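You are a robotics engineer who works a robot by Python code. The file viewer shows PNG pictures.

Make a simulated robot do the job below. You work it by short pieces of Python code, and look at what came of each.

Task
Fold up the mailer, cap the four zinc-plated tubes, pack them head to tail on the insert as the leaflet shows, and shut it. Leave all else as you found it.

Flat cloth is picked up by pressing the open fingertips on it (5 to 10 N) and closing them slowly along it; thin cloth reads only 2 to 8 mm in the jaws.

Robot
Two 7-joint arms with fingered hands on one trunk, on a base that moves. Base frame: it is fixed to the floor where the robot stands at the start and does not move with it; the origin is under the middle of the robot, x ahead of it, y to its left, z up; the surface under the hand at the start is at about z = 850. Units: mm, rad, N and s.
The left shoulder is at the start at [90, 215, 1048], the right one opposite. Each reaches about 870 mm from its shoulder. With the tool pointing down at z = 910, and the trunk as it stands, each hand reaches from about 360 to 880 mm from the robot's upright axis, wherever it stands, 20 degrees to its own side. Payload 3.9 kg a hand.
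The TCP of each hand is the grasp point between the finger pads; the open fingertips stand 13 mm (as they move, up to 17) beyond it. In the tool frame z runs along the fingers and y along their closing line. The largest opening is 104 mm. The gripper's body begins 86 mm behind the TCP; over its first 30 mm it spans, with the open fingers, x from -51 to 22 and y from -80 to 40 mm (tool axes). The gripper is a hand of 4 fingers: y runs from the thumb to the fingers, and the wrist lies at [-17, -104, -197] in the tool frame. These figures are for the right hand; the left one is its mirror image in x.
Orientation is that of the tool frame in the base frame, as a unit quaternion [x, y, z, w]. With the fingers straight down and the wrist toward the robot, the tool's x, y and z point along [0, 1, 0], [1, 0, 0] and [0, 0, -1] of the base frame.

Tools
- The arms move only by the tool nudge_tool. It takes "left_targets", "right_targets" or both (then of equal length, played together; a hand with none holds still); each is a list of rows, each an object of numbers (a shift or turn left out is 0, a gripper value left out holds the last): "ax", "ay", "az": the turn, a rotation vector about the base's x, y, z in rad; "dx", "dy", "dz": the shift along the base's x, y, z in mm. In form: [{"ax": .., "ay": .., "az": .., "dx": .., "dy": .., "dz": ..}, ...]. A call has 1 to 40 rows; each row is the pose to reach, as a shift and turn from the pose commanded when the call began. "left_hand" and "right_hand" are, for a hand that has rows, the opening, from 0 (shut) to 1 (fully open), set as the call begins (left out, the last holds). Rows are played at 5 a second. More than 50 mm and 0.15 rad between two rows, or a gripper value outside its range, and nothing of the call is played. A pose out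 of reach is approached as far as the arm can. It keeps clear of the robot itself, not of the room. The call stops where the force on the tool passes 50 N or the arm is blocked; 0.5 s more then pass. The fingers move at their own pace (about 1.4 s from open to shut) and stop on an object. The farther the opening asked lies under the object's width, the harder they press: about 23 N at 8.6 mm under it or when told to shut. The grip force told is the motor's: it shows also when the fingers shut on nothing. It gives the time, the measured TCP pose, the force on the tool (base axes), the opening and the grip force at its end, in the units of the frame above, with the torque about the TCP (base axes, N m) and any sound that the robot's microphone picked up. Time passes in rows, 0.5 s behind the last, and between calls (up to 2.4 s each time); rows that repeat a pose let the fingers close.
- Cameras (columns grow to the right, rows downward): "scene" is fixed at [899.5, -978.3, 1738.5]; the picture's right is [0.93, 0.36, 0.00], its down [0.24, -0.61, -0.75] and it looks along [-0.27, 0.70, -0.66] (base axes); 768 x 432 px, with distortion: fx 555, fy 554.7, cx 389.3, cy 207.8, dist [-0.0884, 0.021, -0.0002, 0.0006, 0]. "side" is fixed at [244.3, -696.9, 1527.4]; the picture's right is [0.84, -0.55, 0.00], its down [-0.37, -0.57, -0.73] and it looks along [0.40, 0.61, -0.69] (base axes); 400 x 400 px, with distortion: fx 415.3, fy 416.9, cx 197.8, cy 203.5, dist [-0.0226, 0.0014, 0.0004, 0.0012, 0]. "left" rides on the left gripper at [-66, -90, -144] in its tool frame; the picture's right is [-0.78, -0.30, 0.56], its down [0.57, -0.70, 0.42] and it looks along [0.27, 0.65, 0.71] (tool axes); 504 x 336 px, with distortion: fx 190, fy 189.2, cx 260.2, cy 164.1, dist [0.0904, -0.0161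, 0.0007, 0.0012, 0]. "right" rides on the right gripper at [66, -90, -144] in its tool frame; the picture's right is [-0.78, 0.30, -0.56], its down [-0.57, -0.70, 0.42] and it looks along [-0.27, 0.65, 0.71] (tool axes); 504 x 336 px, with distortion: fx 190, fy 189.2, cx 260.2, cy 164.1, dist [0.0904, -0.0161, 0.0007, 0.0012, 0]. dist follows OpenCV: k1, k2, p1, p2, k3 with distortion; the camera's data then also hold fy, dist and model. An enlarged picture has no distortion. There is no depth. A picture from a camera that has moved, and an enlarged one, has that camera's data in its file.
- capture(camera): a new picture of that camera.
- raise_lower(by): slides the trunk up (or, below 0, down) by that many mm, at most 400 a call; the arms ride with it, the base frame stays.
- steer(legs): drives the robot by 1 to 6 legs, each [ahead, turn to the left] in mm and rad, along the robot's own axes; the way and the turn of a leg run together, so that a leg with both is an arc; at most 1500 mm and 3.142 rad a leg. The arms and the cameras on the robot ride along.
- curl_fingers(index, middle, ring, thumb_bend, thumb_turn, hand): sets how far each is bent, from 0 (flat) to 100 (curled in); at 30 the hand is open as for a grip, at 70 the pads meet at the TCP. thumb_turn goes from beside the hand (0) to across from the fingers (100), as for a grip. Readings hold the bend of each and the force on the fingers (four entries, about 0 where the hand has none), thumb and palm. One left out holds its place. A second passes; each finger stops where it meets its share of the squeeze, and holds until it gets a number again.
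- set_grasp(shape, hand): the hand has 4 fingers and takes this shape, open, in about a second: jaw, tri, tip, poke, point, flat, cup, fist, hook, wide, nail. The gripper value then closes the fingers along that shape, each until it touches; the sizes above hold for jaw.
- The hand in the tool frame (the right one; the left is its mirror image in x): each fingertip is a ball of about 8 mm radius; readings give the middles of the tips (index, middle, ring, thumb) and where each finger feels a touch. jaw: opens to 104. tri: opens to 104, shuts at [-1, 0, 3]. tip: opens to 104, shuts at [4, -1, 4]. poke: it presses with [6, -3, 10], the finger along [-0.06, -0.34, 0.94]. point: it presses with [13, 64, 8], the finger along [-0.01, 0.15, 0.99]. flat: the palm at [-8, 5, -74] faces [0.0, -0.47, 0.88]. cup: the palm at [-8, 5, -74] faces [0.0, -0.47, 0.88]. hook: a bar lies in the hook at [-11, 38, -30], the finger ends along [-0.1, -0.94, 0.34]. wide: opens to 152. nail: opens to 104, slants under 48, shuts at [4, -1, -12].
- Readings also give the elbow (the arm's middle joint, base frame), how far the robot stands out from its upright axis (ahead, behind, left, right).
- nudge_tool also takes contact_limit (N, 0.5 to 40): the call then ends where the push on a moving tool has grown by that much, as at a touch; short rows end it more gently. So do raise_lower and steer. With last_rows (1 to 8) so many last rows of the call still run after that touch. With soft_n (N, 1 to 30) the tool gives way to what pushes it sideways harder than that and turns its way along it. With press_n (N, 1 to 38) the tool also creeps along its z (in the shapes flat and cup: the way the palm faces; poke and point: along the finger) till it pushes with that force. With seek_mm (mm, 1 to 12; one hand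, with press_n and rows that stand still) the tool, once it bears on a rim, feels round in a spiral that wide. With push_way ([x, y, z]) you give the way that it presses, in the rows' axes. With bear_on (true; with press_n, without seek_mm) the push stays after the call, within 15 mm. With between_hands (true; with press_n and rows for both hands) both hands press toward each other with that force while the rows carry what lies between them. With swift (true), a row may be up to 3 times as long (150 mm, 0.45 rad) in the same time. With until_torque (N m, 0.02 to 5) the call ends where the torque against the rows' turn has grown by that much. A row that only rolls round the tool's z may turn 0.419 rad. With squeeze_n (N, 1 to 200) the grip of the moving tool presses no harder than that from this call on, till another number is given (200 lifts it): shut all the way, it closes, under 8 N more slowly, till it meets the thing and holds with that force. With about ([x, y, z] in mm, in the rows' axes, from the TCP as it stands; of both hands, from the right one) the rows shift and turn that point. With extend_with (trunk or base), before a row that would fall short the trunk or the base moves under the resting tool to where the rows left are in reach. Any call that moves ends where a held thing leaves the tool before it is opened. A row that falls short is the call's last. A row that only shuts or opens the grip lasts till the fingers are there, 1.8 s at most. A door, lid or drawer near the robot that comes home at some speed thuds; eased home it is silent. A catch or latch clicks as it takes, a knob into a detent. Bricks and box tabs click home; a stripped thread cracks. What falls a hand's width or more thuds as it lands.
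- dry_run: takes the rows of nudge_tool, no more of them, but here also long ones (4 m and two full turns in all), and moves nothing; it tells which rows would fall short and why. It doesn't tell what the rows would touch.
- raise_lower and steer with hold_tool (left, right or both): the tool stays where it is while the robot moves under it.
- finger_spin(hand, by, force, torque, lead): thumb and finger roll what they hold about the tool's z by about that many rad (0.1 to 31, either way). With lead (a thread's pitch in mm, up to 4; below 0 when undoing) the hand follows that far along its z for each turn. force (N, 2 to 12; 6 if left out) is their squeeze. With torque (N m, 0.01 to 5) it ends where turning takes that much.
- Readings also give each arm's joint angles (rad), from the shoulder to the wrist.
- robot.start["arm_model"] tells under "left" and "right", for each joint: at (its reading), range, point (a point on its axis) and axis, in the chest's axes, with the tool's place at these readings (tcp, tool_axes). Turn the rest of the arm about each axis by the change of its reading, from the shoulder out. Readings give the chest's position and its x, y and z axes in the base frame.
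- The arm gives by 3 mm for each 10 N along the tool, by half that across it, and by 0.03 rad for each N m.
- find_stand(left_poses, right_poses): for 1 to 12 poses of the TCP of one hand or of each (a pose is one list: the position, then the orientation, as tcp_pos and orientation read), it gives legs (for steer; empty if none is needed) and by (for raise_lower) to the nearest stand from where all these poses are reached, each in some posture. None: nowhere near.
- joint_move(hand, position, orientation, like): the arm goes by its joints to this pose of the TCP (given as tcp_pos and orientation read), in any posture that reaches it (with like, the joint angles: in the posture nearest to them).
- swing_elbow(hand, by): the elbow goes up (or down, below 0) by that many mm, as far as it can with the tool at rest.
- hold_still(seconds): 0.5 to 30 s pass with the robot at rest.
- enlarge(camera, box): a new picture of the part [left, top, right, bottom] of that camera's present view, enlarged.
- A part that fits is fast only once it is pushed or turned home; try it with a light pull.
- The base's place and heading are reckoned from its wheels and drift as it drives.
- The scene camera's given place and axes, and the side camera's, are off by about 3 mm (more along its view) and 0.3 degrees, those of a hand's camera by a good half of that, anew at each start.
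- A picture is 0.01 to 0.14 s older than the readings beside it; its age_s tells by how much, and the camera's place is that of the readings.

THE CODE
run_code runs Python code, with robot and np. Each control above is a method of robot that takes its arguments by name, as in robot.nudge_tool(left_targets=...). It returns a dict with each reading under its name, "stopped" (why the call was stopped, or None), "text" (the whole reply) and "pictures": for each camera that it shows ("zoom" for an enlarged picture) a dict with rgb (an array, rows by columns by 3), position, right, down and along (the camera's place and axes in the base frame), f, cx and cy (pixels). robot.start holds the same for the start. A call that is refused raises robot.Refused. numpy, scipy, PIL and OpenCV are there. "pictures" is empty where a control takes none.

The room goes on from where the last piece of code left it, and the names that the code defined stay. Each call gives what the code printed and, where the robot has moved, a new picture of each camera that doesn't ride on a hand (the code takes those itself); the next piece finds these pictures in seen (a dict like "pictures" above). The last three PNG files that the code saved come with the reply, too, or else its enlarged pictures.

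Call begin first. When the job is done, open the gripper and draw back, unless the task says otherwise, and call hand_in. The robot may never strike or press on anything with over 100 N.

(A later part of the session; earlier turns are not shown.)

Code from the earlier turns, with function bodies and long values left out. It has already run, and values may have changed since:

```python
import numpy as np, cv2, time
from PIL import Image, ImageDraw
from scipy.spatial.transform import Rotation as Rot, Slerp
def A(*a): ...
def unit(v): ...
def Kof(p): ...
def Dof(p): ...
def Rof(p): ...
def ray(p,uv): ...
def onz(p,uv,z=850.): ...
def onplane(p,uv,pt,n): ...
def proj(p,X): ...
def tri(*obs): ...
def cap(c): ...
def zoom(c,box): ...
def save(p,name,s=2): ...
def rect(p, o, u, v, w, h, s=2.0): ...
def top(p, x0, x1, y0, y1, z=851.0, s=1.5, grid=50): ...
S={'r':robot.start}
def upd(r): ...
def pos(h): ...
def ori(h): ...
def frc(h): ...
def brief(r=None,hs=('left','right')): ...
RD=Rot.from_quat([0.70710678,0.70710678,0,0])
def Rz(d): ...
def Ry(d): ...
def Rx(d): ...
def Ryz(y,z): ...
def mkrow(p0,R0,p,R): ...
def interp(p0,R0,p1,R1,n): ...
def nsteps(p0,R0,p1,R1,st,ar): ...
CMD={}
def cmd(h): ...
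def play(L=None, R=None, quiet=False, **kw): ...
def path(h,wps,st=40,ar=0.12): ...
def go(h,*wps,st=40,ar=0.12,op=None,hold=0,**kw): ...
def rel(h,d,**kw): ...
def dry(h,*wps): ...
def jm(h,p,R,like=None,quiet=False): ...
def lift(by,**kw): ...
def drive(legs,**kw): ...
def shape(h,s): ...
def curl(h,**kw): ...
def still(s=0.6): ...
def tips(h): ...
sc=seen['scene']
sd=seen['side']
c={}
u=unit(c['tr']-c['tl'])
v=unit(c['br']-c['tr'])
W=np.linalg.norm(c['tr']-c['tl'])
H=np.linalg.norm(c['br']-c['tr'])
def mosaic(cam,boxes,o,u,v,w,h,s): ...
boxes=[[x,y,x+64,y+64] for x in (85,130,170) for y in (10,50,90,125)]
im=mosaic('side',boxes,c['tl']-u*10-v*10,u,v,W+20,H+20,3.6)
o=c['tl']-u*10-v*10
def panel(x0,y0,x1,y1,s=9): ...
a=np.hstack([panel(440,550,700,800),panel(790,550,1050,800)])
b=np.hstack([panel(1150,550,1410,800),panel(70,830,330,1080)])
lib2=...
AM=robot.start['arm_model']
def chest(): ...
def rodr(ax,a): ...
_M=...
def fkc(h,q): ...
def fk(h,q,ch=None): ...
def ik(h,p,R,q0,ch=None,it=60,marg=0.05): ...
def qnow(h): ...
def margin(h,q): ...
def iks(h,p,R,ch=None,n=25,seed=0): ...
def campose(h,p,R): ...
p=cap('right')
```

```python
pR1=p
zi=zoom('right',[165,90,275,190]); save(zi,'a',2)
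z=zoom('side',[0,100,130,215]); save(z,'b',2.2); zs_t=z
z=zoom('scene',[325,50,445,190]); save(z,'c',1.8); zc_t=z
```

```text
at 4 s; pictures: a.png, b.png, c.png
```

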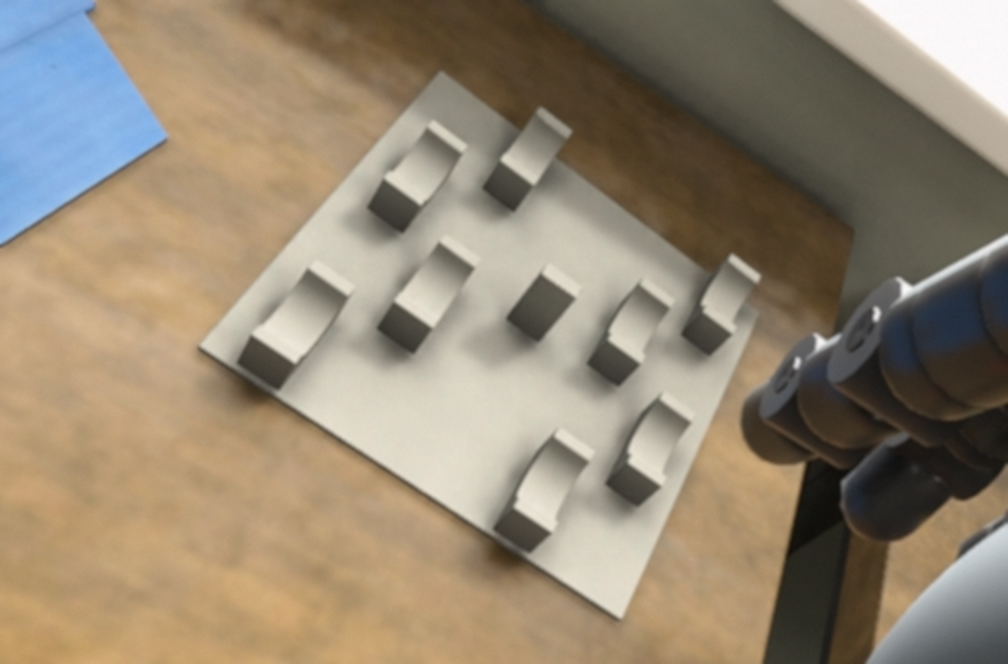

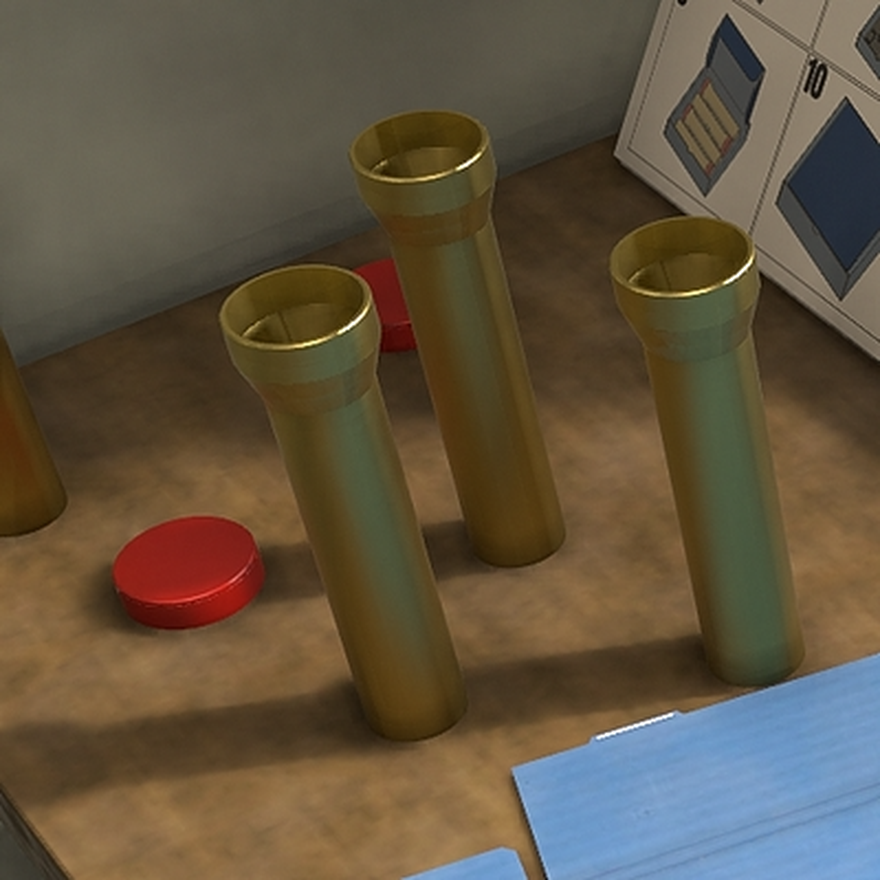

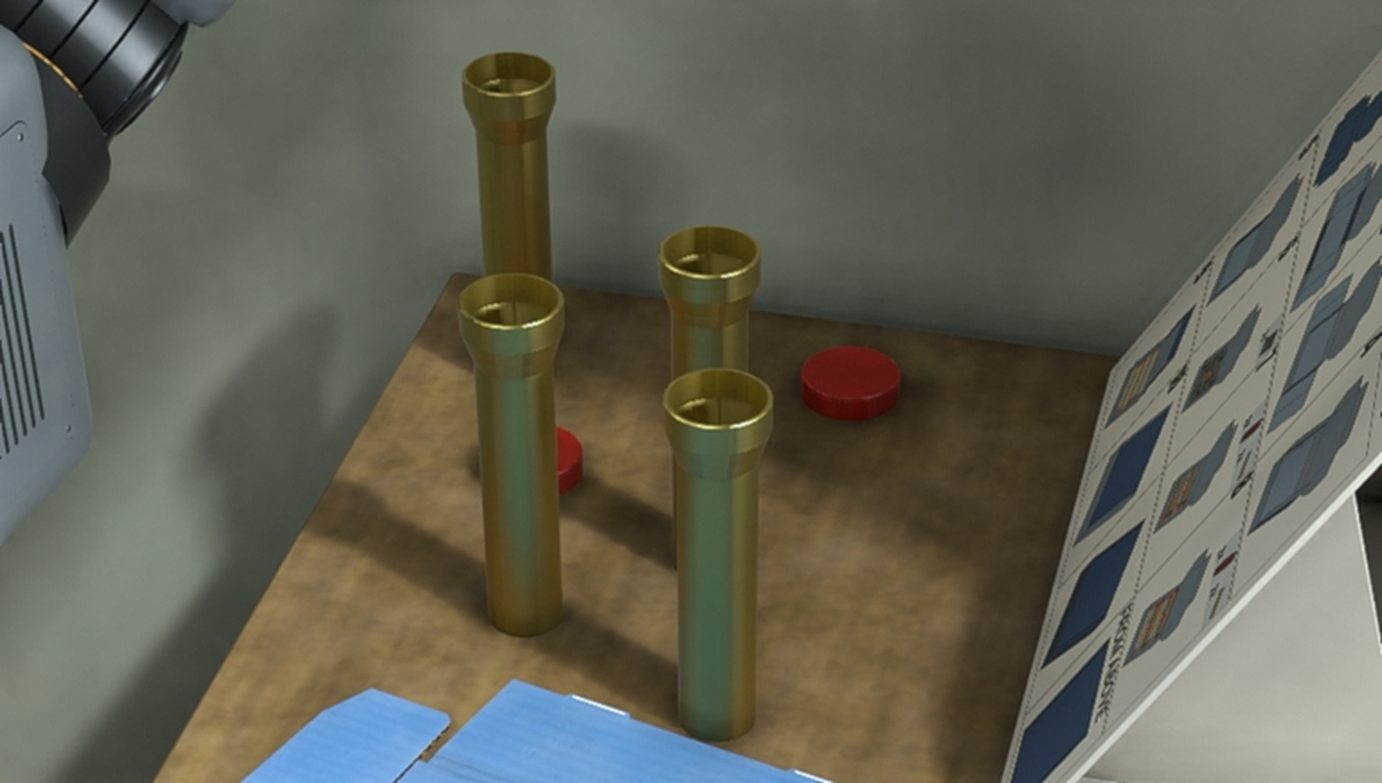

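```python
r=go('right',[470,-480,1120],[400,-330,1100])
def topm(cam,x0,x1,y0,y1,z=852,s=2,n=(3,2),grid=50):
    p=cap(cam); H,W=p['rgb'].shape[:2]
    base=top(p,x0,x1,y0,y1,z,s,0).copy()
    xs=np.linspace(x0,x1,n[1]+1); ys=np.linspace(y0,y1,n[0]+1)
    for i in range(n[1]):
        for j in range(n[0]):
            uv=proj(p,[[a,b,z] for a in xs[i:i+2] for b in ys[j:j+2]])
            b=[max(0,uv[:,0].min()-3),max(0,uv[:,1].min()-3),min(W,uv[:,0].max()+3),min(H,uv[:,1].max()+3)]
            if b[2]-b[0]<10 or b[3]-b[1]<10: continue
            zz=zoom(cam,b); im=top(zz,x0,x1,y0,y1,z,s,0)
            m=top({**zz,'rgb':np.full_like(zz['rgb'],255)},x0,x1,y0,y1,z,s,0)[:,:,0]>=255
            m=cv2.erode(m.astype(np.uint8),np.ones((5,5)))>0
            mm=np.zeros_like(m); mm[int((x1-xs[i+1])*s):int((x1-xs[i])*s)+1,int((y1-ys[j+1])*s):int((y1-ys[j])*s)+1]=True
            base[m&mm]=im[m&mm]
    im=Image.fromarray(base); d=ImageDraw.Draw(im,'RGBA')
    if grid:
        for x in range(int(np.ceil(x0/grid))*grid,int(x1)+1,grid):
            d.line([(0,(x1-x)*s),(im.width,(x1-x)*s)],fill=(255,255,0,50)); d.text((2,(x1-x)*s),str(x),fill=(255,255,0,255))
        for y in range(int(np.ceil(y0/grid))*grid,int(y1)+1,grid):
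            d.line([((y1-y)*s,0),((y1-y)*s,im.height)],fill=(255,255,0,50)); d.text(((y1-y)*s+2,2),str(y),fill=(255,255,0,255))
    return np.array(im)
save(topm('right',250,950,-500,100,852,2,(3,3)),'a',1)
save(topm('scene',250,950,-500,100,852,2,(3,3)),'b',1)
```

```text
t 7.0 stopped: None
  right p [421.5, -381.6, 1109.2] y [1.0, 0.01, 0.0] z [0.0, -0.0, -1.0] F [0.0, 1.0, 0.9] T [0.0, 0.0, -0.03] op 103.8 g 0.0 ff [0.0, 0.1, 0.1, 0.0, 0.0, 0.1]
   right hand out of reach, approached as far as the arm can : row 8 (row 8: joint 2, 7 at its end (1 is at the shoulder); short by 25.0 mm and 0.0 rad)
   right joints allow a turn about the tool's z of : [0.0, -1.571]
at 7 s; pictures: scene, side, a.png, b.png
```

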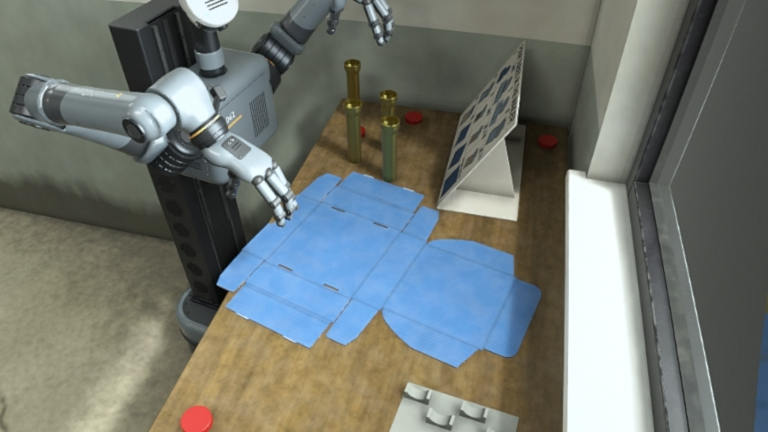

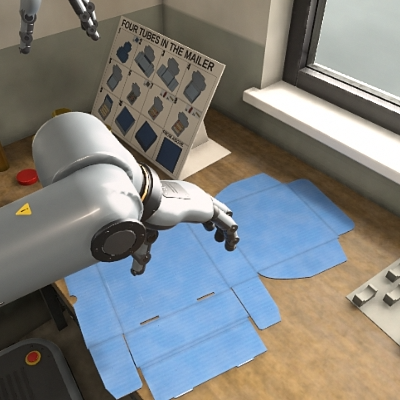

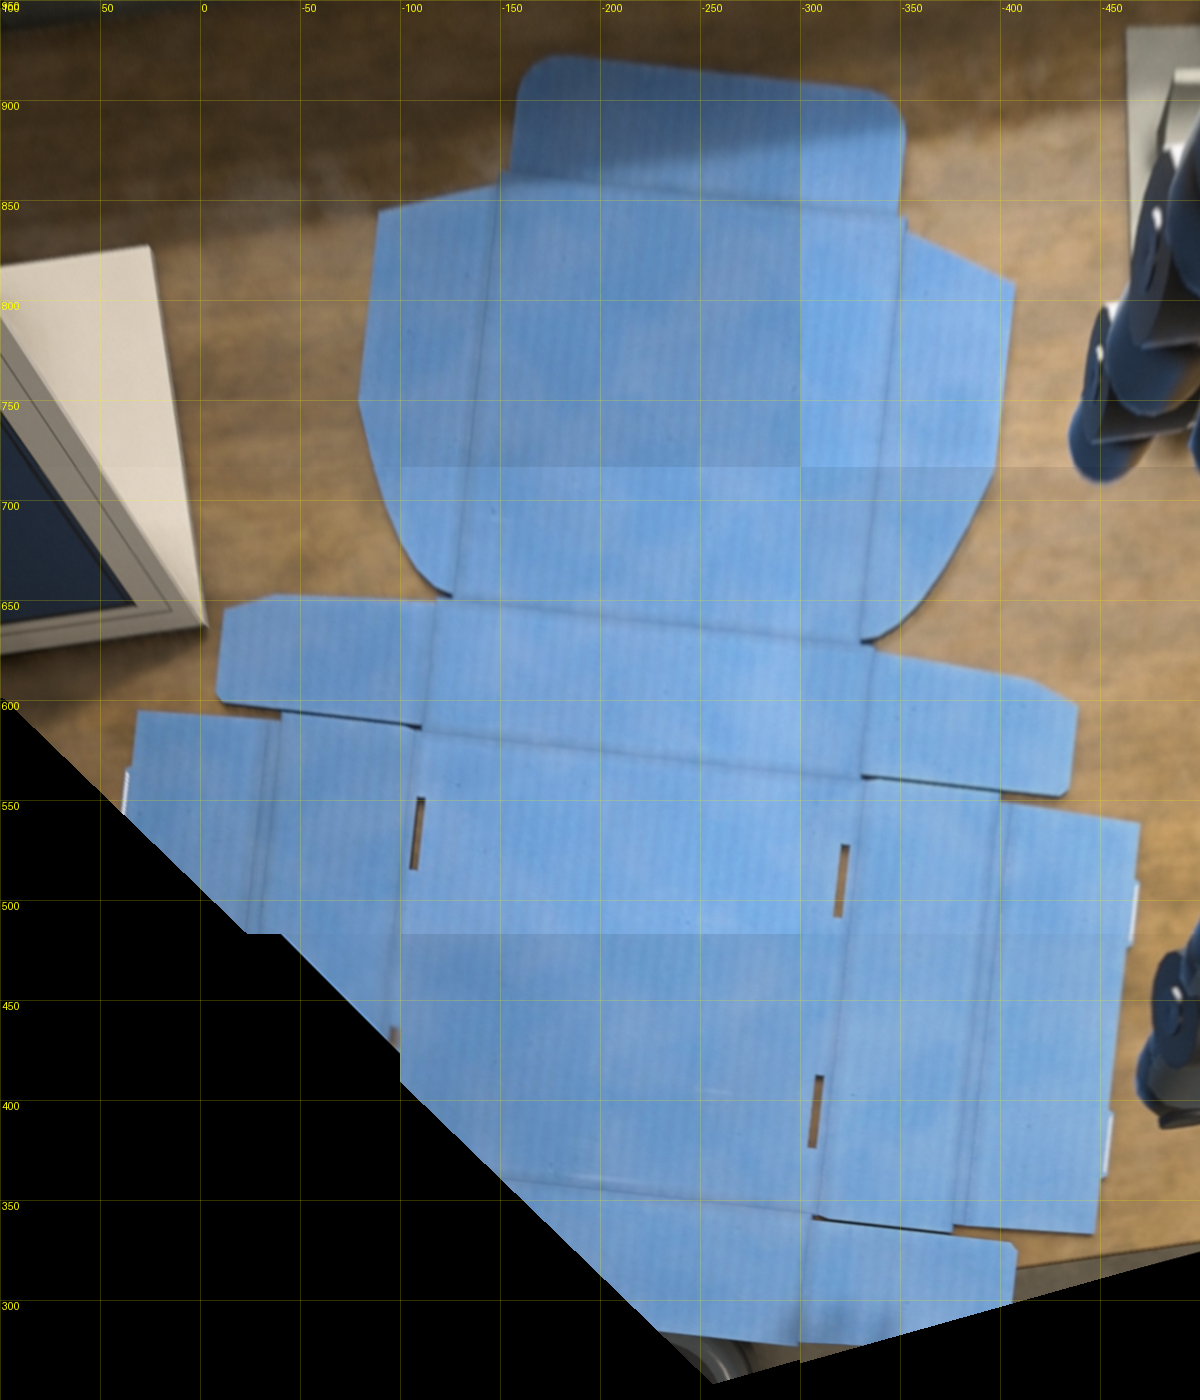

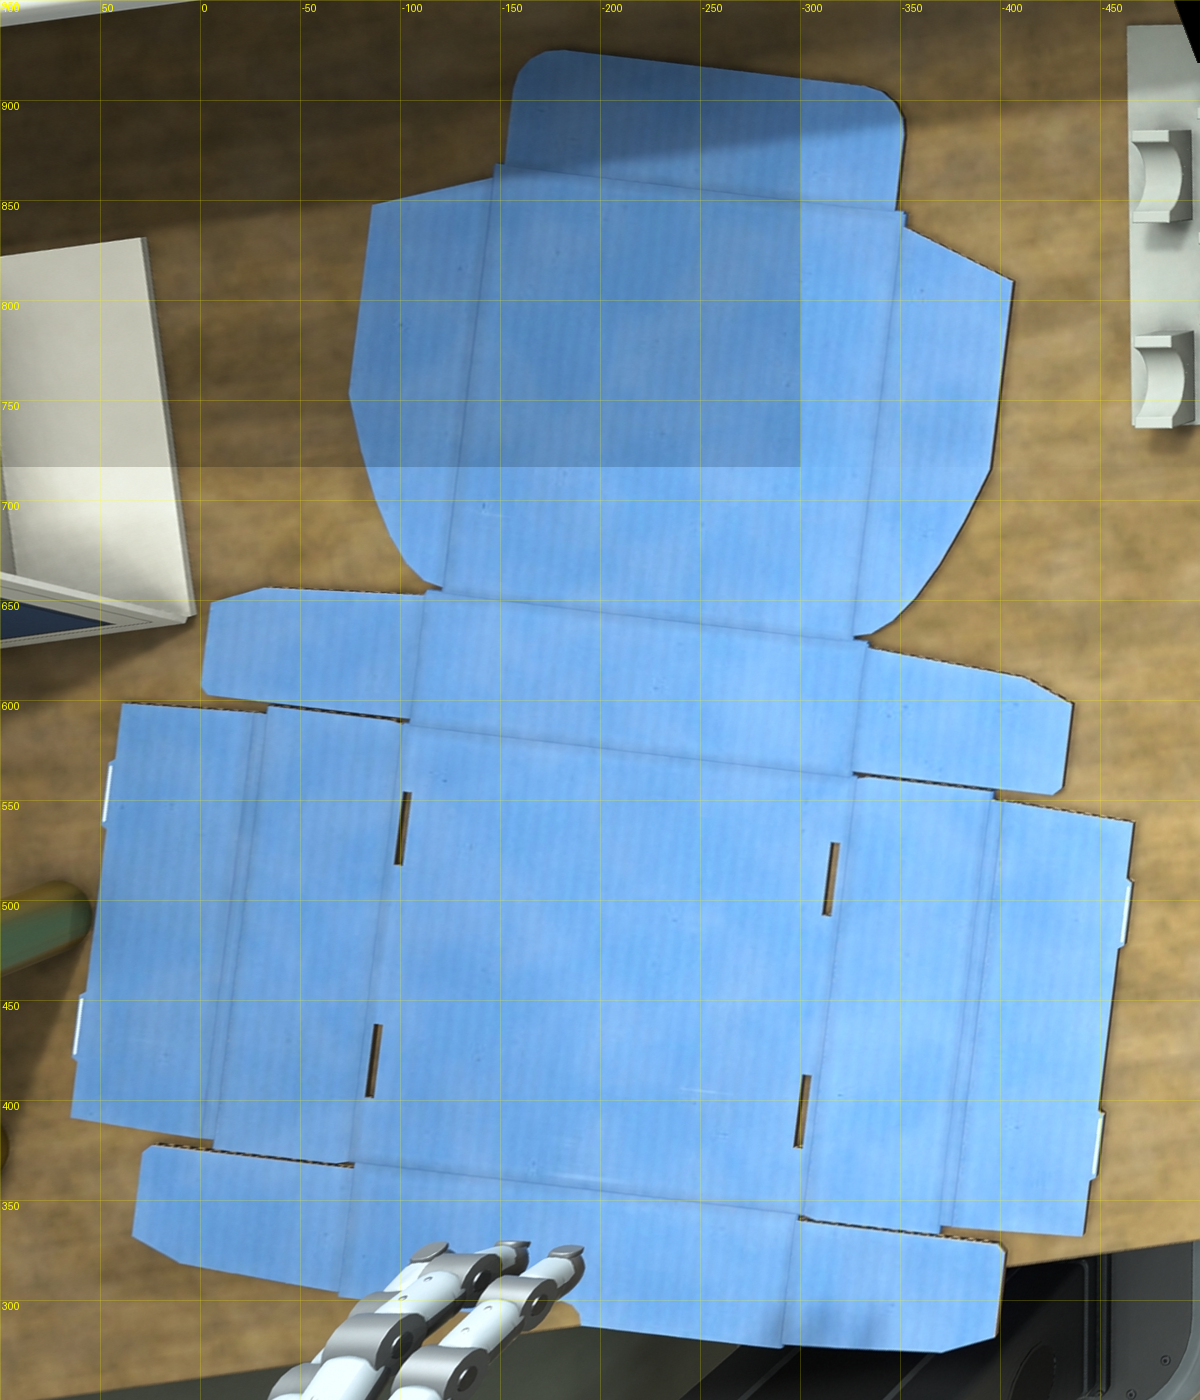

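```python
def handpic(h,cam,off=(0,0,-50),rad=130):
    p=seen[cam]; c=pos(h)+ori(h).apply(off); uv=proj(p,c)[0]
    d=(c-p['position'])@p['along']; r=rad*p['f']/d
    H,W=p['rgb'].shape[:2]
    z=zoom(cam,[max(0,uv[0]-r),max(0,uv[1]-r),min(W,uv[0]+r),min(H,uv[1]+r)])
    im=z['rgb']; H,W=im.shape[:2]
    return im[:400,(W-400)//2:(W+400)//2] if W>400 else im
rows=[]
for s in ('nail','poke','point','flat'):
    shape('right',s)
    rows.append(np.vstack([handpic('right','scene'),handpic('right','side')]))
save(np.hstack(rows),'a',1)
```

```text
nail [[11.7, 58.1, 3.0], [-11.4, -3.3, -43.8], [-29.8, -8.4, -50.1], [0.3, -59.8, 1.0]] [32.0, 92.0, 93.0, 30.0, 98.0]
poke [[5.4, -2.7, 2.1], [-11.4, -3.3, -43.8], [-30.5, -6.7, -48.2], [18.4, 0.3, -34.5]] [72.0, 92.0, 92.0, 100.0, 84.0]
point [[13.3, 68.4, -3.5], [-11.1, -8.0, -51.2], [-29.6, -10.8, -56.3], [19.0, 33.7, -27.0]] [26.0, 96.0, 97.0, 94.0, 84.0]
flat [[16.1, 92.8, -20.7], [-11.1, 100.6, -15.6], [-37.9, 87.2, -14.8], [41.6, 54.4, -46.5]] [2.0, 3.0, 9.0, 35.0, 4.0]
at 12 s; pictures: scene, side, a.png
```

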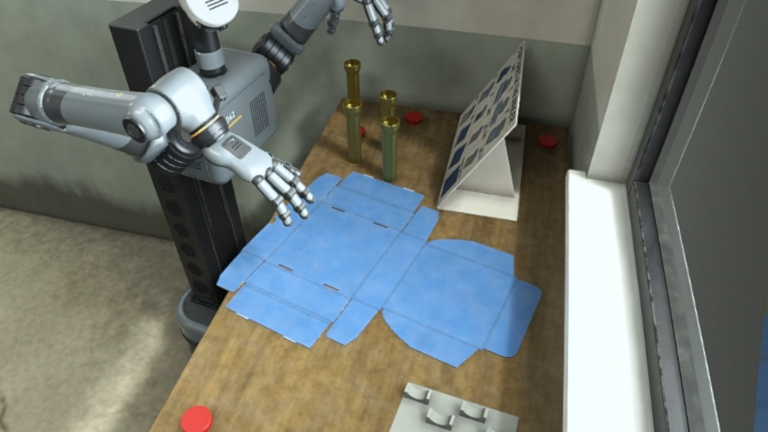

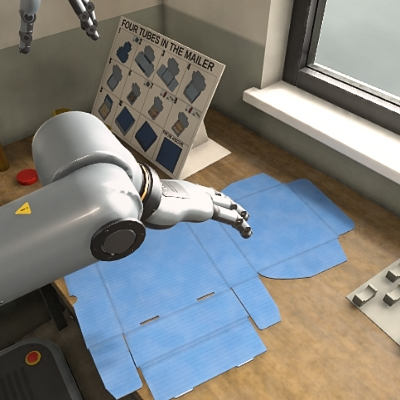

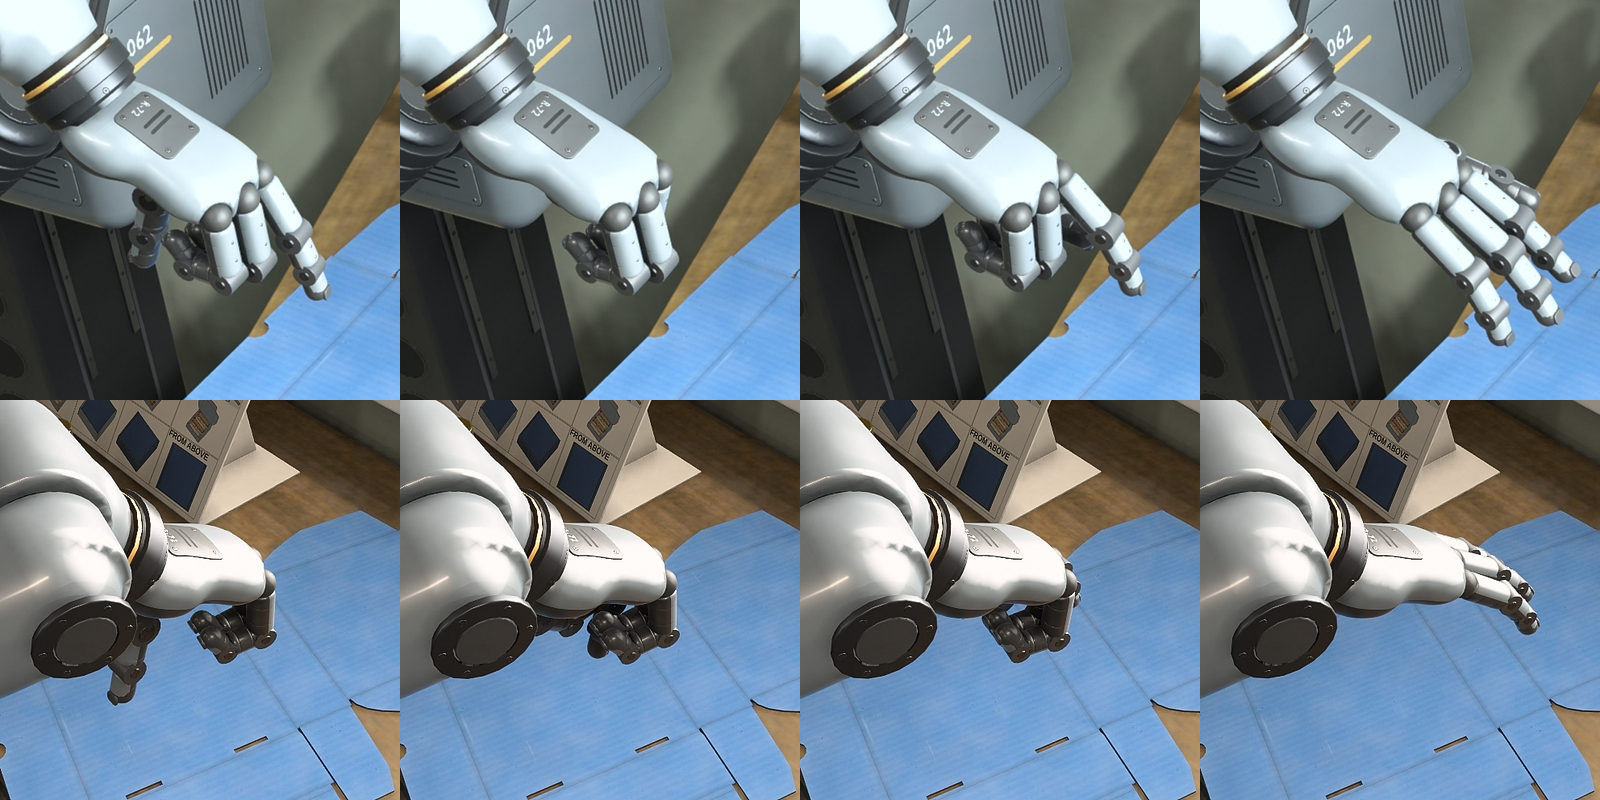

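```python
sc=seen['scene']
print('table corner',onz(zc_t,(454/1.8,272/1.8)),onz(zc_t,(1120/1.8,356/1.8)),onz(zc_t,(155/1.8,783/1.8)))
print('front edge',onz(sc,(150,430)),onz(sc,(215,322)))
print('wall floor',onz(sc,(0,207),0),onz(sc,(170,236),0))
T0={}
for n,a,b in (('A',(718,399),(683,256)),('B',(512,300),(297,306)),('C',(710,251),(420,147))):
    T0[n],e=tri((zc_t,(a[0]/1.8,a[1]/1.8)),(zs_t,(b[0]/2.2,b[1]/2.2))); print(n,T0[n],e)
print('D',onz(zc_t,(509/1.8,73/1.8),T0['A'][2]))
for n,w in (('A',(664,773)),):
    print('dia',np.linalg.norm(onz(zc_t,(w[0]/1.8,399/1.8),T0['A'][2])-onz(zc_t,(w[1]/1.8,399/1.8),T0['A'][2])))
print('body dia',np.linalg.norm(onz(zc_t,(680/1.8,722/1.8))-onz(zc_t,(755/1.8,722/1.8))),onz(zc_t,(717.5/1.8,722/1.8)))
print('cap',onz(zc_t,(851/1.8,371/1.8),865),np.linalg.norm(onz(zc_t,(802/1.8,371/1.8),865)-onz(zc_t,(900/1.8,371/1.8),865)))
print('cap',onz(zs_t,(187/2.2,559/2.2),865))
save(top(sc,-1300,600,-1000,700,0,0.5,100),'a',1)
save(zoom('scene',[490,90,610,190]),'b',1.3)
```

```text
table corner [205.  400.5 850. ] [580.8 450.4 850. ] [270.3 -62.9 850. ]
front edge [ 360.6 -716.6  850. ] [ 334.4 -480.4  850. ]
wall floor [-1624.    173.7     0. ] [-678.5  326.     0. ]
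A [ 490.    77.4 1018.3] [3.0, 3.0]
B [ 373.7  119.9 1018.1] [3.6, 3.6]
C [ 440.9  193.7 1017.7] [3.7, 3.7]
D [ 279.1  329.3 1018.3]
dia 47.17257495341208
body dia 34.94570592433999 [492.7  71.5 850. ]
cap [456.9 359.9 865. ] 52.1014927665861
cap [324.2 214.6 865. ]
at 12 s; pictures: a.png, b.png
```

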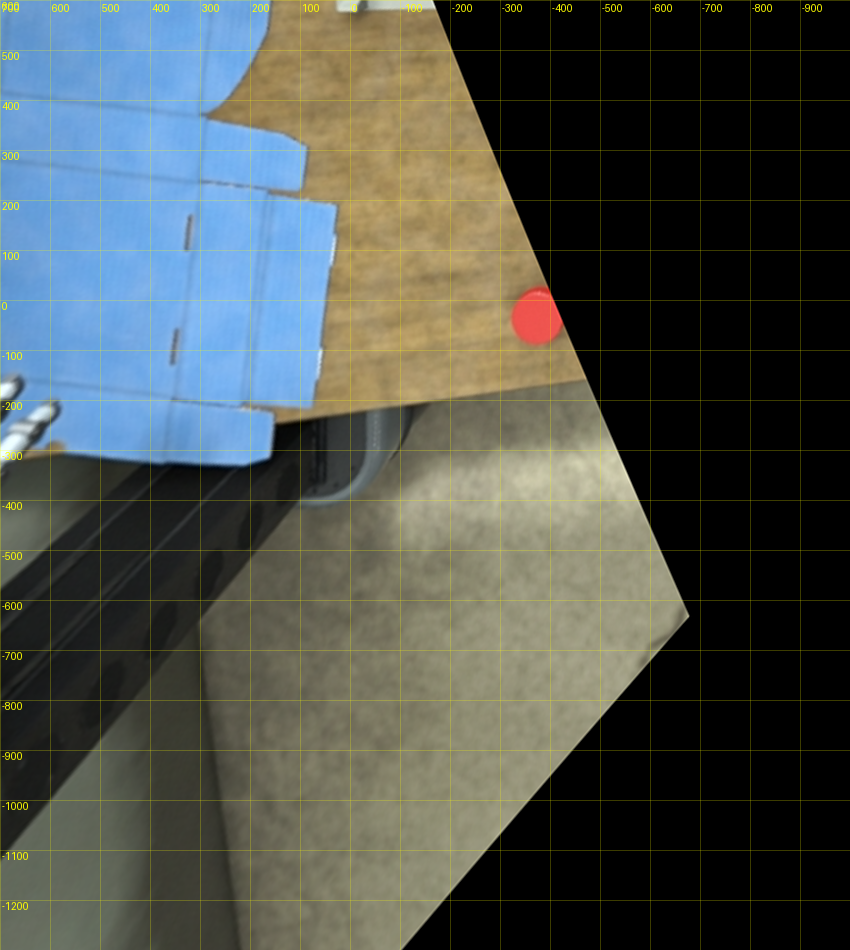

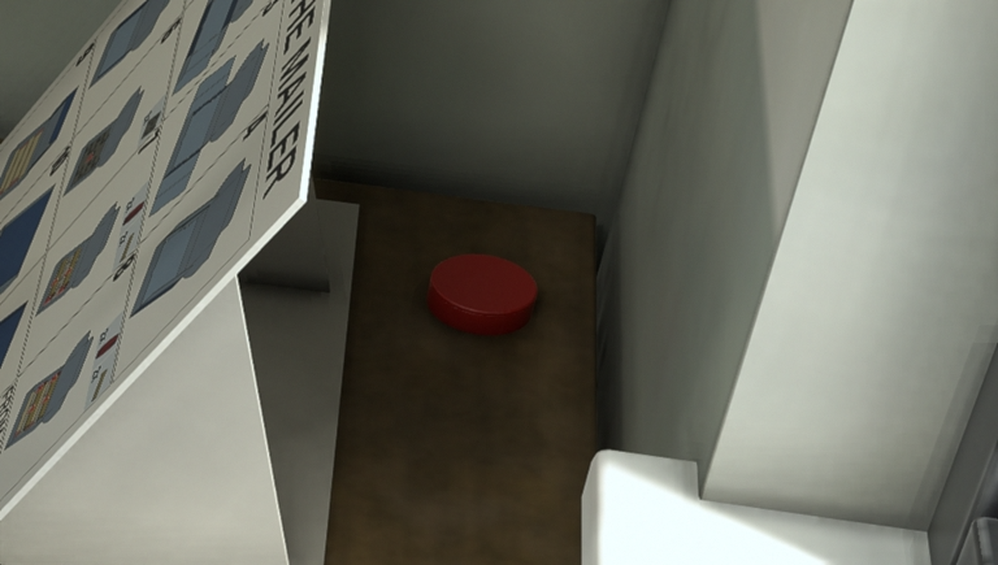

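```python
shape('right','jaw')
FT={}
for b in (0,15,30,40,50,60,70,85,100):
    r=upd(robot.curl_fingers(hand='right',index=b,middle=b,ring=b,thumb_bend=0,thumb_turn=100)); print(b,r['right_fingertips'],r['right_bend']); FT[b]=r['right_fingertips']
upd(robot.curl_fingers(hand='right',index=0,middle=0,ring=0))
for b in (15,30,45,60,70,85,100):
    r=upd(robot.curl_fingers(hand='right',thumb_bend=b)); print('th',b,r['right_fingertips'][3],r['right_bend'])
for tt in (75,50,25,0):
    r=upd(robot.curl_fingers(hand='right',thumb_bend=30,thumb_turn=tt)); print('tt',tt,r['right_fingertips'][3],r['right_bend'])
shape('right','nail')
CMD.clear()
for op in (0.6,0.46,0.3,0.1):
    r=go('right',None,op=op,hold=3,quiet=True); print(op,r['right_opening'],r['right_fingertips'],r['right_bend'])
    if op==0.46: z1=zoom('right',[190,110,330,300])
save(z1,'a',2)
```

```text
jaw [[11.7, 60.0, 2.2], [-10.7, 65.2, 3.7], [-35.3, 62.6, -1.1], [8.2, -52.5, 3.6]] [31.0, 27.0, 27.0, 34.0, 93.0]
0 [[12.4, 68.1, -1.5], [-10.9, 95.7, -12.5], [-39.1, 95.9, -22.9], [1.5, -76.2, -6.0]] [23.0, 7.0, 2.0, 5.0, 95.0]
15 [[13.8, 77.6, -6.2], [-11.5, 84.6, -3.6], [-37.4, 79.7, -9.2], [3.8, -74.4, -4.6]] [16.0, 15.0, 15.0, 8.0, 95.0]
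30 [[12.2, 58.5, 3.7], [-11.2, 62.2, 3.5], [-34.6, 60.1, 0.7], [3.0, -74.6, -5.6]] [30.0, 29.0, 30.0, 8.0, 95.0]
40 [[12.2, 58.5, 3.7], [-11.1, 47.3, 4.7], [-34.0, 46.9, 0.7], [3.0, -74.6, -5.6]] [31.0, 40.0, 40.0, 7.0, 95.0]
50 [[9.5, 36.5, 4.6], [-11.1, 34.4, 4.2], [-31.3, 34.8, 0.3], [2.7, -76.1, -6.6]] [47.0, 50.0, 50.0, 7.0, 95.0]
60 [[8.6, 20.7, 3.9], [-11.0, 21.2, 4.3], [-31.1, 21.7, 0.1], [2.7, -76.1, -6.6]] [60.0, 60.0, 60.0, 6.0, 95.0]
70 [[6.7, 9.4, 5.3], [-10.6, 8.7, 3.3], [-29.7, 8.5, -0.1], [2.7, -76.1, -6.6]] [68.0, 70.0, 70.0, 6.0, 95.0]
85 [[6.8, -4.7, -2.8], [-11.1, -10.1, -12.9], [-29.2, -12.4, -16.2], [2.7, -76.1, -6.6]] [75.0, 79.0, 79.0, 6.0, 95.0]
100 [[5.1, -15.9, -19.0], [-10.6, -18.7, -36.7], [-28.1, -23.1, -40.8], [2.7, -76.1, -6.6]] [83.0, 90.0, 90.0, 5.0, 95.0]
th 15 [1.5, -71.7, -3.9] [26.0, 36.0, 41.0, 8.0, 96.0]
th 30 [0.0, -60.3, 0.8] [1.0, 8.0, 8.0, 32.0, 98.0]
th 45 [-1.2, -56.7, 1.6] [1.0, 0.0, 0.0, 32.0, 99.0]
th 60 [-3.5, -40.9, 5.0] [1.0, 0.0, 0.0, 32.0, 100.0]
th 70 [-2.9, -22.9, 5.4] [1.0, 0.0, 0.0, 32.0, 100.0]
th 85 [0.3, -7.6, 5.7] [1.0, 0.0, 0.0, 20.0, 100.0]
th 100 [10.4, 32.7, -25.0] [1.0, 0.0, 0.0, 97.0, 100.0]
tt 75 [38.2, -49.9, -0.5] [1.0, 0.0, 0.0, 33.0, 74.0]
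tt 50 [68.2, -57.2, -18.5] [1.0, 0.0, 0.0, 32.0, 51.0]
tt 25 [95.9, -45.9, -46.4] [1.0, 0.0, 0.0, 36.0, 25.0]
tt 0 [107.5, -30.9, -77.4] [1.0, 0.0, 0.0, 36.0, 2.0]
nail [[11.5, 58.3, 3.1], [-11.3, -3.4, -40.4], [-30.3, -7.2, -47.7], [6.0, -61.2, 1.2]] [30.0, 89.0, 92.0, 30.0, 94.0]
0.6 62.5 [[10.3, 36.8, -2.3], [-11.3, -4.5, -46.0], [-30.2, -6.4, -54.1], [-0.1, -40.0, -2.5]] [50.0, 93.0, 95.0, 40.0, 100.0]
0.46 48.6 [[9.4, 30.2, -10.7], [-10.8, -3.4, -46.4], [-30.2, -6.4, -54.1], [1.4, -32.1, -12.3]] [61.0, 93.0, 95.0, 40.0, 100.0]
0.3 30.9 [[9.5, 23.7, -11.8], [-10.8, -3.4, -46.4], [-30.2, -6.4, -54.1], [0.9, -23.8, -13.0]] [70.0, 93.0, 95.0, 50.0, 100.0]
0.1 9.8 [[8.0, 11.8, -12.2], [-10.8, -3.4, -46.4], [-30.2, -6.4, -54.1], [1.4, -14.3, -12.9]] [74.0, 93.0, 95.0, 50.0, 100.0]
at 47 s; pictures: scene, side, a.png
```

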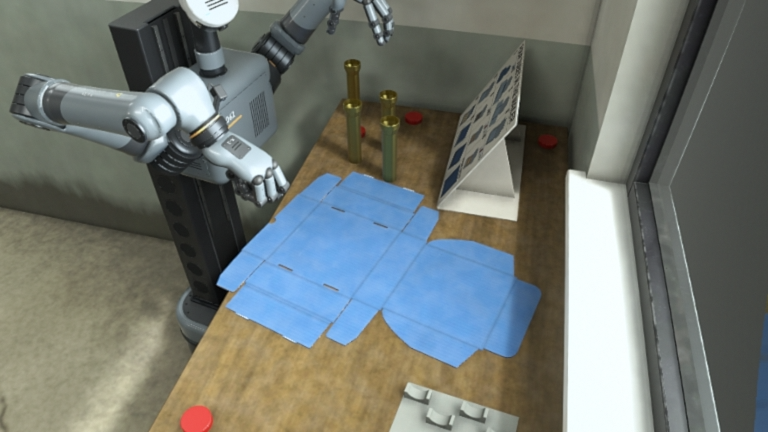

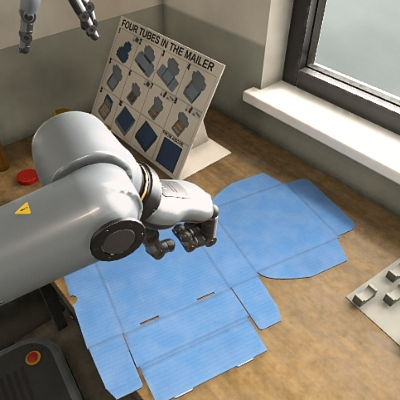

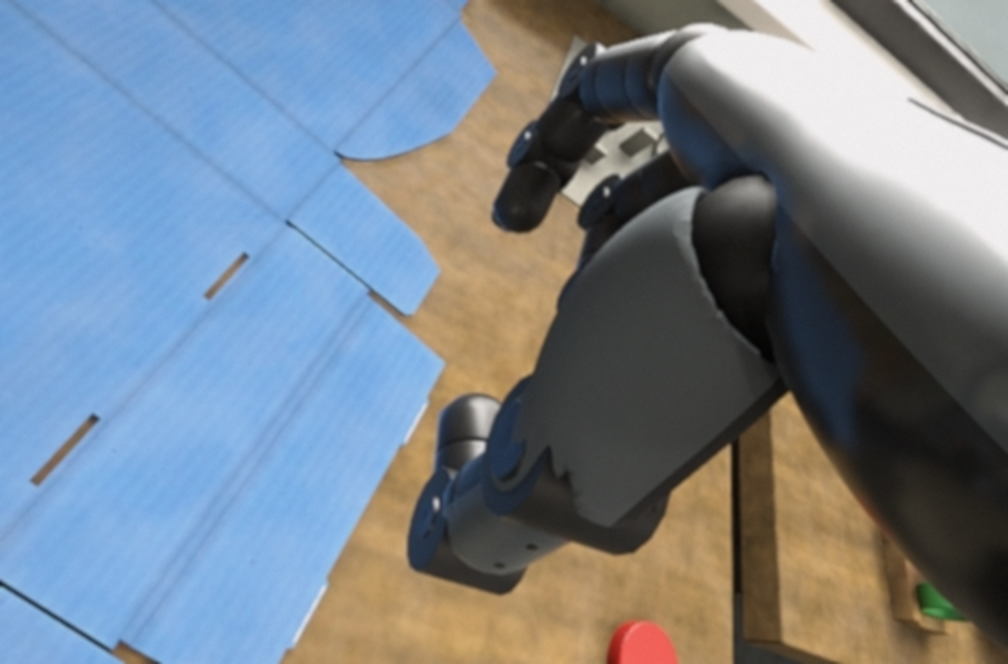

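```python
import itertools
def best(h,p,R,ch,n=10):
    qs=iks(h,p,R,ch,n=n)
    if not qs: return None
    return max(qs,key=lambda q: margin(h,q).min())
np.set_printoptions(precision=2)
t0=time.time()
for zc in (1020,1170,1320):
    ch=(A(0,0,zc),np.eye(3))
    for name,p,R in (('front',[400,-40,870],RD),('mid',[520,-60,870],RD),('back',[700,-60,870],RD),('side90',[520,-250,870],Rz(90)*RD),('side90in',[520,-90,900],Rz(90)*RD),('s45',[520,-150,870],Rz(45)*RD)):
        qs=iks('right',p,R,ch,n=14)
        qs=sorted(qs,key=lambda q:-margin('right',q).min())
        print(zc,name,len(qs))
        for q in qs[:2]: print('    ',q,round(margin('right',q).min(),2),fk('right',q,ch)[2][3].round())
print(time.time()-t0)
```

```text
1020 front 3
     [ 1.1   0.91 -0.75  2.34 -2.17  1.85 -1.77] 0.16 [ 320. -390.  987.]
     [ 2.86  0.73 -2.44  2.29 -1.43  0.56 -1.41] 0.11 [ 172. -235. 1332.]
1020 mid 6
     [ 1.04  0.89 -0.69  2.   -2.26  1.67 -2.1 ] 0.34 [ 315. -391.  971.]
     [ 2.51  0.86 -2.39  1.95 -1.48  0.64 -1.74] 0.18 [ 250. -286. 1281.]
1020 back 6
     [ 1.26  0.66 -0.78  1.24 -2.29  1.38 -2.45] 0.55 [ 360. -317.  995.]
     [ 2.09  0.69 -2.25  1.21 -1.16  0.68 -2.34] 0.32 [ 336. -262. 1192.]
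1020 side90 6
     [ 0.94  1.4  -0.88  1.51 -0.94  1.38  1.82] 0.62 [ 219. -479. 1031.]
     [ 2.14  1.42 -2.51  1.62 -0.27  1.06  1.4 ] 0.05 [ 220. -438. 1179.]
1020 side90in 3
     [ 1.07  1.04 -0.78  1.57 -1.22  1.38  2.26] 0.63 [ 298. -418.  996.]
     [ 2.24  1.13 -2.44  1.74 -0.11  0.85  1.6 ] 0.12 [ 264. -371. 1219.]
1020 s45 7
     [ 2.15  1.47 -2.29  1.94 -0.95  0.53  2.79] 0.21 [ 209. -443. 1181.]
     [ 0.5   0.36 -0.07  2.2   0.81 -1.9  -0.05] 0.1 [ 243. -308.  798.]
1170 front 7
     [ 2.1   0.67 -2.11  2.24 -2.18  1.   -0.9 ] 0.27 [ 336. -252. 1346.]
     [-0.28 -0.16 -0.81  2.25 -0.64 -1.55  0.42] 0.24 [  15. -155.  893.]
1170 mid 6
     [ 0.21  0.08 -0.58  2.01 -0.2  -1.61  0.61] 0.4 [ 157. -227.  892.]
     [ 2.24  0.54 -2.4   1.88 -2.    0.56 -1.09] 0.16 [ 325. -212. 1368.]
1170 back 7
     [ 1.57  0.67 -1.75  1.13 -1.84  0.78 -2.12] 0.82 [ 370. -293. 1208.]
     [ 0.82  0.35 -0.73  1.37  0.33 -1.3   0.85] 0.71 [ 312. -271. 1002.]
1170 side90 6
     [ 0.89  1.34 -1.2   1.46 -0.88  1.09  1.59] 0.91 [ 226. -474. 1152.]
     [ 0.51  1.14 -0.5   1.79  1.79 -1.33 -1.06] 0.68 [ 202. -467. 1076.]
1170 side90in 9
     [ 0.88  0.99 -0.93  1.54 -1.3   1.14  2.08] 0.86 [ 280. -421. 1094.]
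     [ 1.91  1.02 -2.41  1.73 -0.02  0.59  1.35] 0.16 [ 314. -365. 1302.]
1170 s45 5
     [ 0.19  0.02 -0.07  2.08  0.41 -1.7  -0.48] 0.31 [ 155. -223.  891.]
     [ 1.78  1.29 -2.27  1.86 -1.02  0.19  2.75] 0.25 [ 269. -428. 1278.]
1320 front 7
     [ 0.15  0.59 -1.16  2.04 -0.26 -1.35  1.33] 0.48 [ 128. -360. 1070.]
     [-0.34  0.05 -0.76  1.95 -0.57 -1.15  0.7 ] 0.46 [  -9. -215. 1040.]
1320 mid 6
     [ 0.36  0.54 -1.01  1.78 -0.02 -1.21  1.2 ] 0.73 [ 192. -342. 1083.]
     [-0.07 -0.22 -0.42  1.67 -0.47 -1.09  0.41] 0.19 [  79. -150. 1039.]
1320 back 8
     [ 1.27  0.43 -1.67  0.78 -2.03  0.62 -2.14] 0.74 [ 366. -252. 1252.]
     [ 0.77  0.26 -0.91  1.01  0.25 -0.92  0.97] 0.67 [ 297. -247. 1129.]
1320 side90 10
     [ 0.82  1.09 -1.42  1.18 -0.77  0.92  1.31] 1.09 [ 252. -442. 1239.]
     [ 0.38  0.82 -0.49  1.51  1.51 -1.29 -1.28] 0.71 [ 197. -415. 1140.]
1320 side90in 9
     [ 0.76  0.84 -1.1   1.3  -1.3   0.94  1.83] 1.07 [ 275. -394. 1190.]
     [ 1.    0.95 -1.37  1.69  1.8  -0.73 -0.9 ] 0.82 [ 299. -404. 1252.]
1320 s45 9
     [ 0.74  1.12 -1.41  1.88  0.69 -0.44  0.53] 0.64 [ 234. -451. 1231.]
     [ 0.04  0.18 -0.22  1.81  0.5  -1.24 -0.53] 0.58 [ 111. -267. 1035.]
8.29899549484253
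at 47 s; pictures: none, as the robot has not moved
```

```python
shape('right','jaw')
lift(120)
drive([[-150,0]])
drive([[0,-0.7]])
save(cap('right'),'a',1.5); save(cap('left'),'b',1.5)
```

```text
jaw [[12.2, 57.3, 2.9], [-10.9, 56.0, 3.5], [-34.5, 54.3, 1.8], [-0.1, -57.6, 2.4]] [31.0, 33.0, 34.0, 36.0, 98.0]
t 49.7 stopped: None
  left p [434.6, 17.7, 1368.0] y [1.0, 0.0, 0.0] z [0.0, 0.0, -1.0] F [0.3, -0.2, -0.7] T [0.03, 0.02, 0.0] op 103.8 g 0.0 ff [0.0, 0.0, 0.0, 0.0, 0.1, 0.0]
  right p [421.5, -382.9, 1229.2] y [1.0, 0.01, 0.0] z [0.0, -0.0, -1.0] F [0.4, 0.2, 0.2] T [-0.04, 0.03, 0.01] op 101.5 g 0.0 ff [0.1, 0.1, 0.0, 0.0, 0.1, 0.1]
[0.3, -0.5, 1140.4]
t 51.2 stopped: None
  left p [287.3, 20.0, 1369.2] y [1.0, 0.0, -0.0] z [-0.0, -0.0, -1.0] F [1.1, -0.5, -0.6] T [0.02, 0.05, 0.02] op 103.8 g 0.1 ff [0.0, 0.0, 0.0, 0.1, 0.0, 0.1]
  right p [277.2, -381.0, 1227.5] y [1.0, 0.01, -0.0] z [-0.0, -0.0, -1.0] F [1.3, 0.2, -0.7] T [0.03, 0.05, -0.01] op 101.5 g 0.0 ff [0.0, 0.1, 0.1, 0.1, 0.0, 0.0]
[-150.0, 3.1, 0.0]
t 53.7 stopped: None
  left p [192.0, -264.2, 1370.7] y [0.76, -0.65, 0.0] z [0.0, 0.0, -1.0] F [0.0, 0.8, 0.4] T [0.0, 0.03, 0.01] op 103.8 g 0.0 ff [0.0, 0.1, 0.0, 0.0, 0.0, 0.0]
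  right p [-72.4, -564.3, 1227.6] y [0.77, -0.64, 0.0] z [0.0, 0.0, -1.0] F [1.6, 0.8, -0.8] T [0.01, 0.01, 0.0] op 101.5 g 0.0 ff [0.0, 0.1, 0.0, 0.0, 0.1, 0.0]
[-149.6, 1.5, -0.703]
at 54 s; pictures: scene, side, a.png, b.png
```

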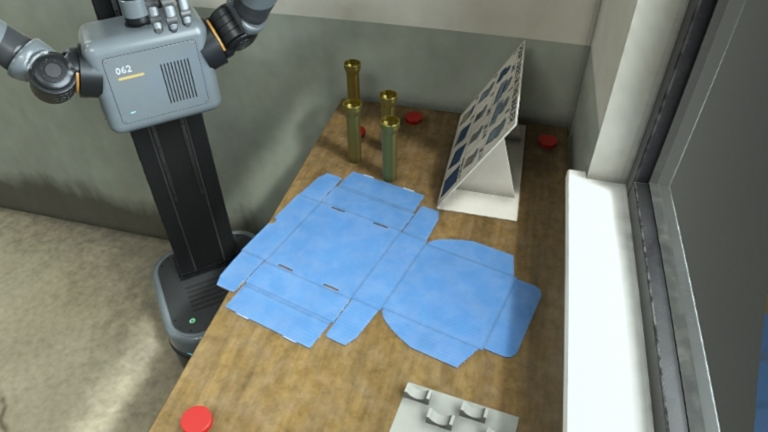

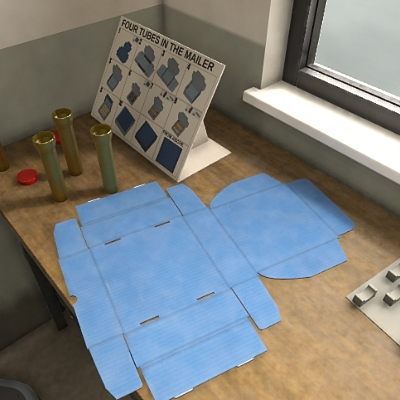

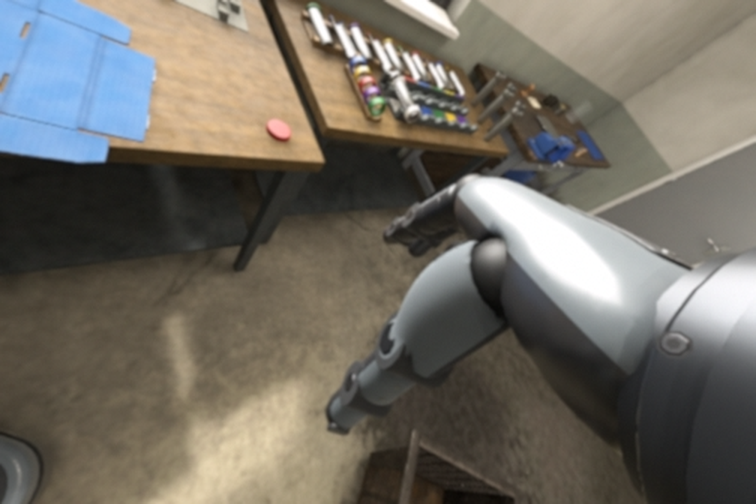

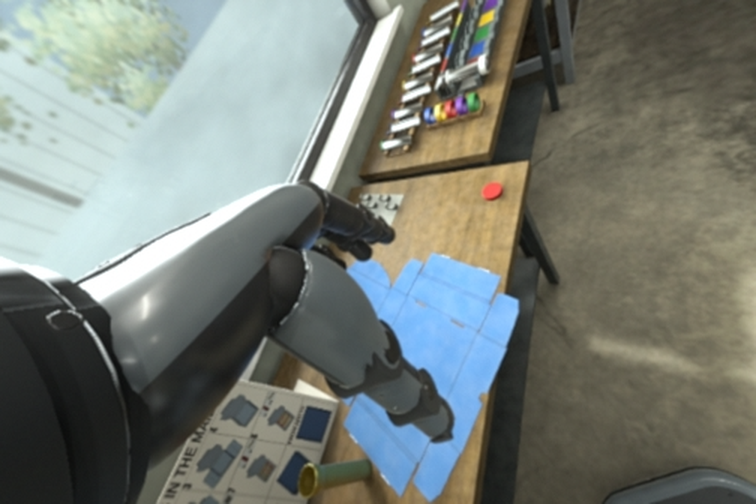

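```python
pr=cap('right'); pl=cap('left')
save(np.hstack([top(pr,-1000,700,-1600,400,0,0.4,100),top(pl,-1000,700,-1600,400,0,0.4,100)]),'a',1)
save(zoom('right',[200,240,400,336]),'b',1.5)
# keep reference pictures of the untouched table
REF={'scene':seen['scene'],'side':seen['side']}
```

```text
at 54 s; pictures: a.png, b.png
```

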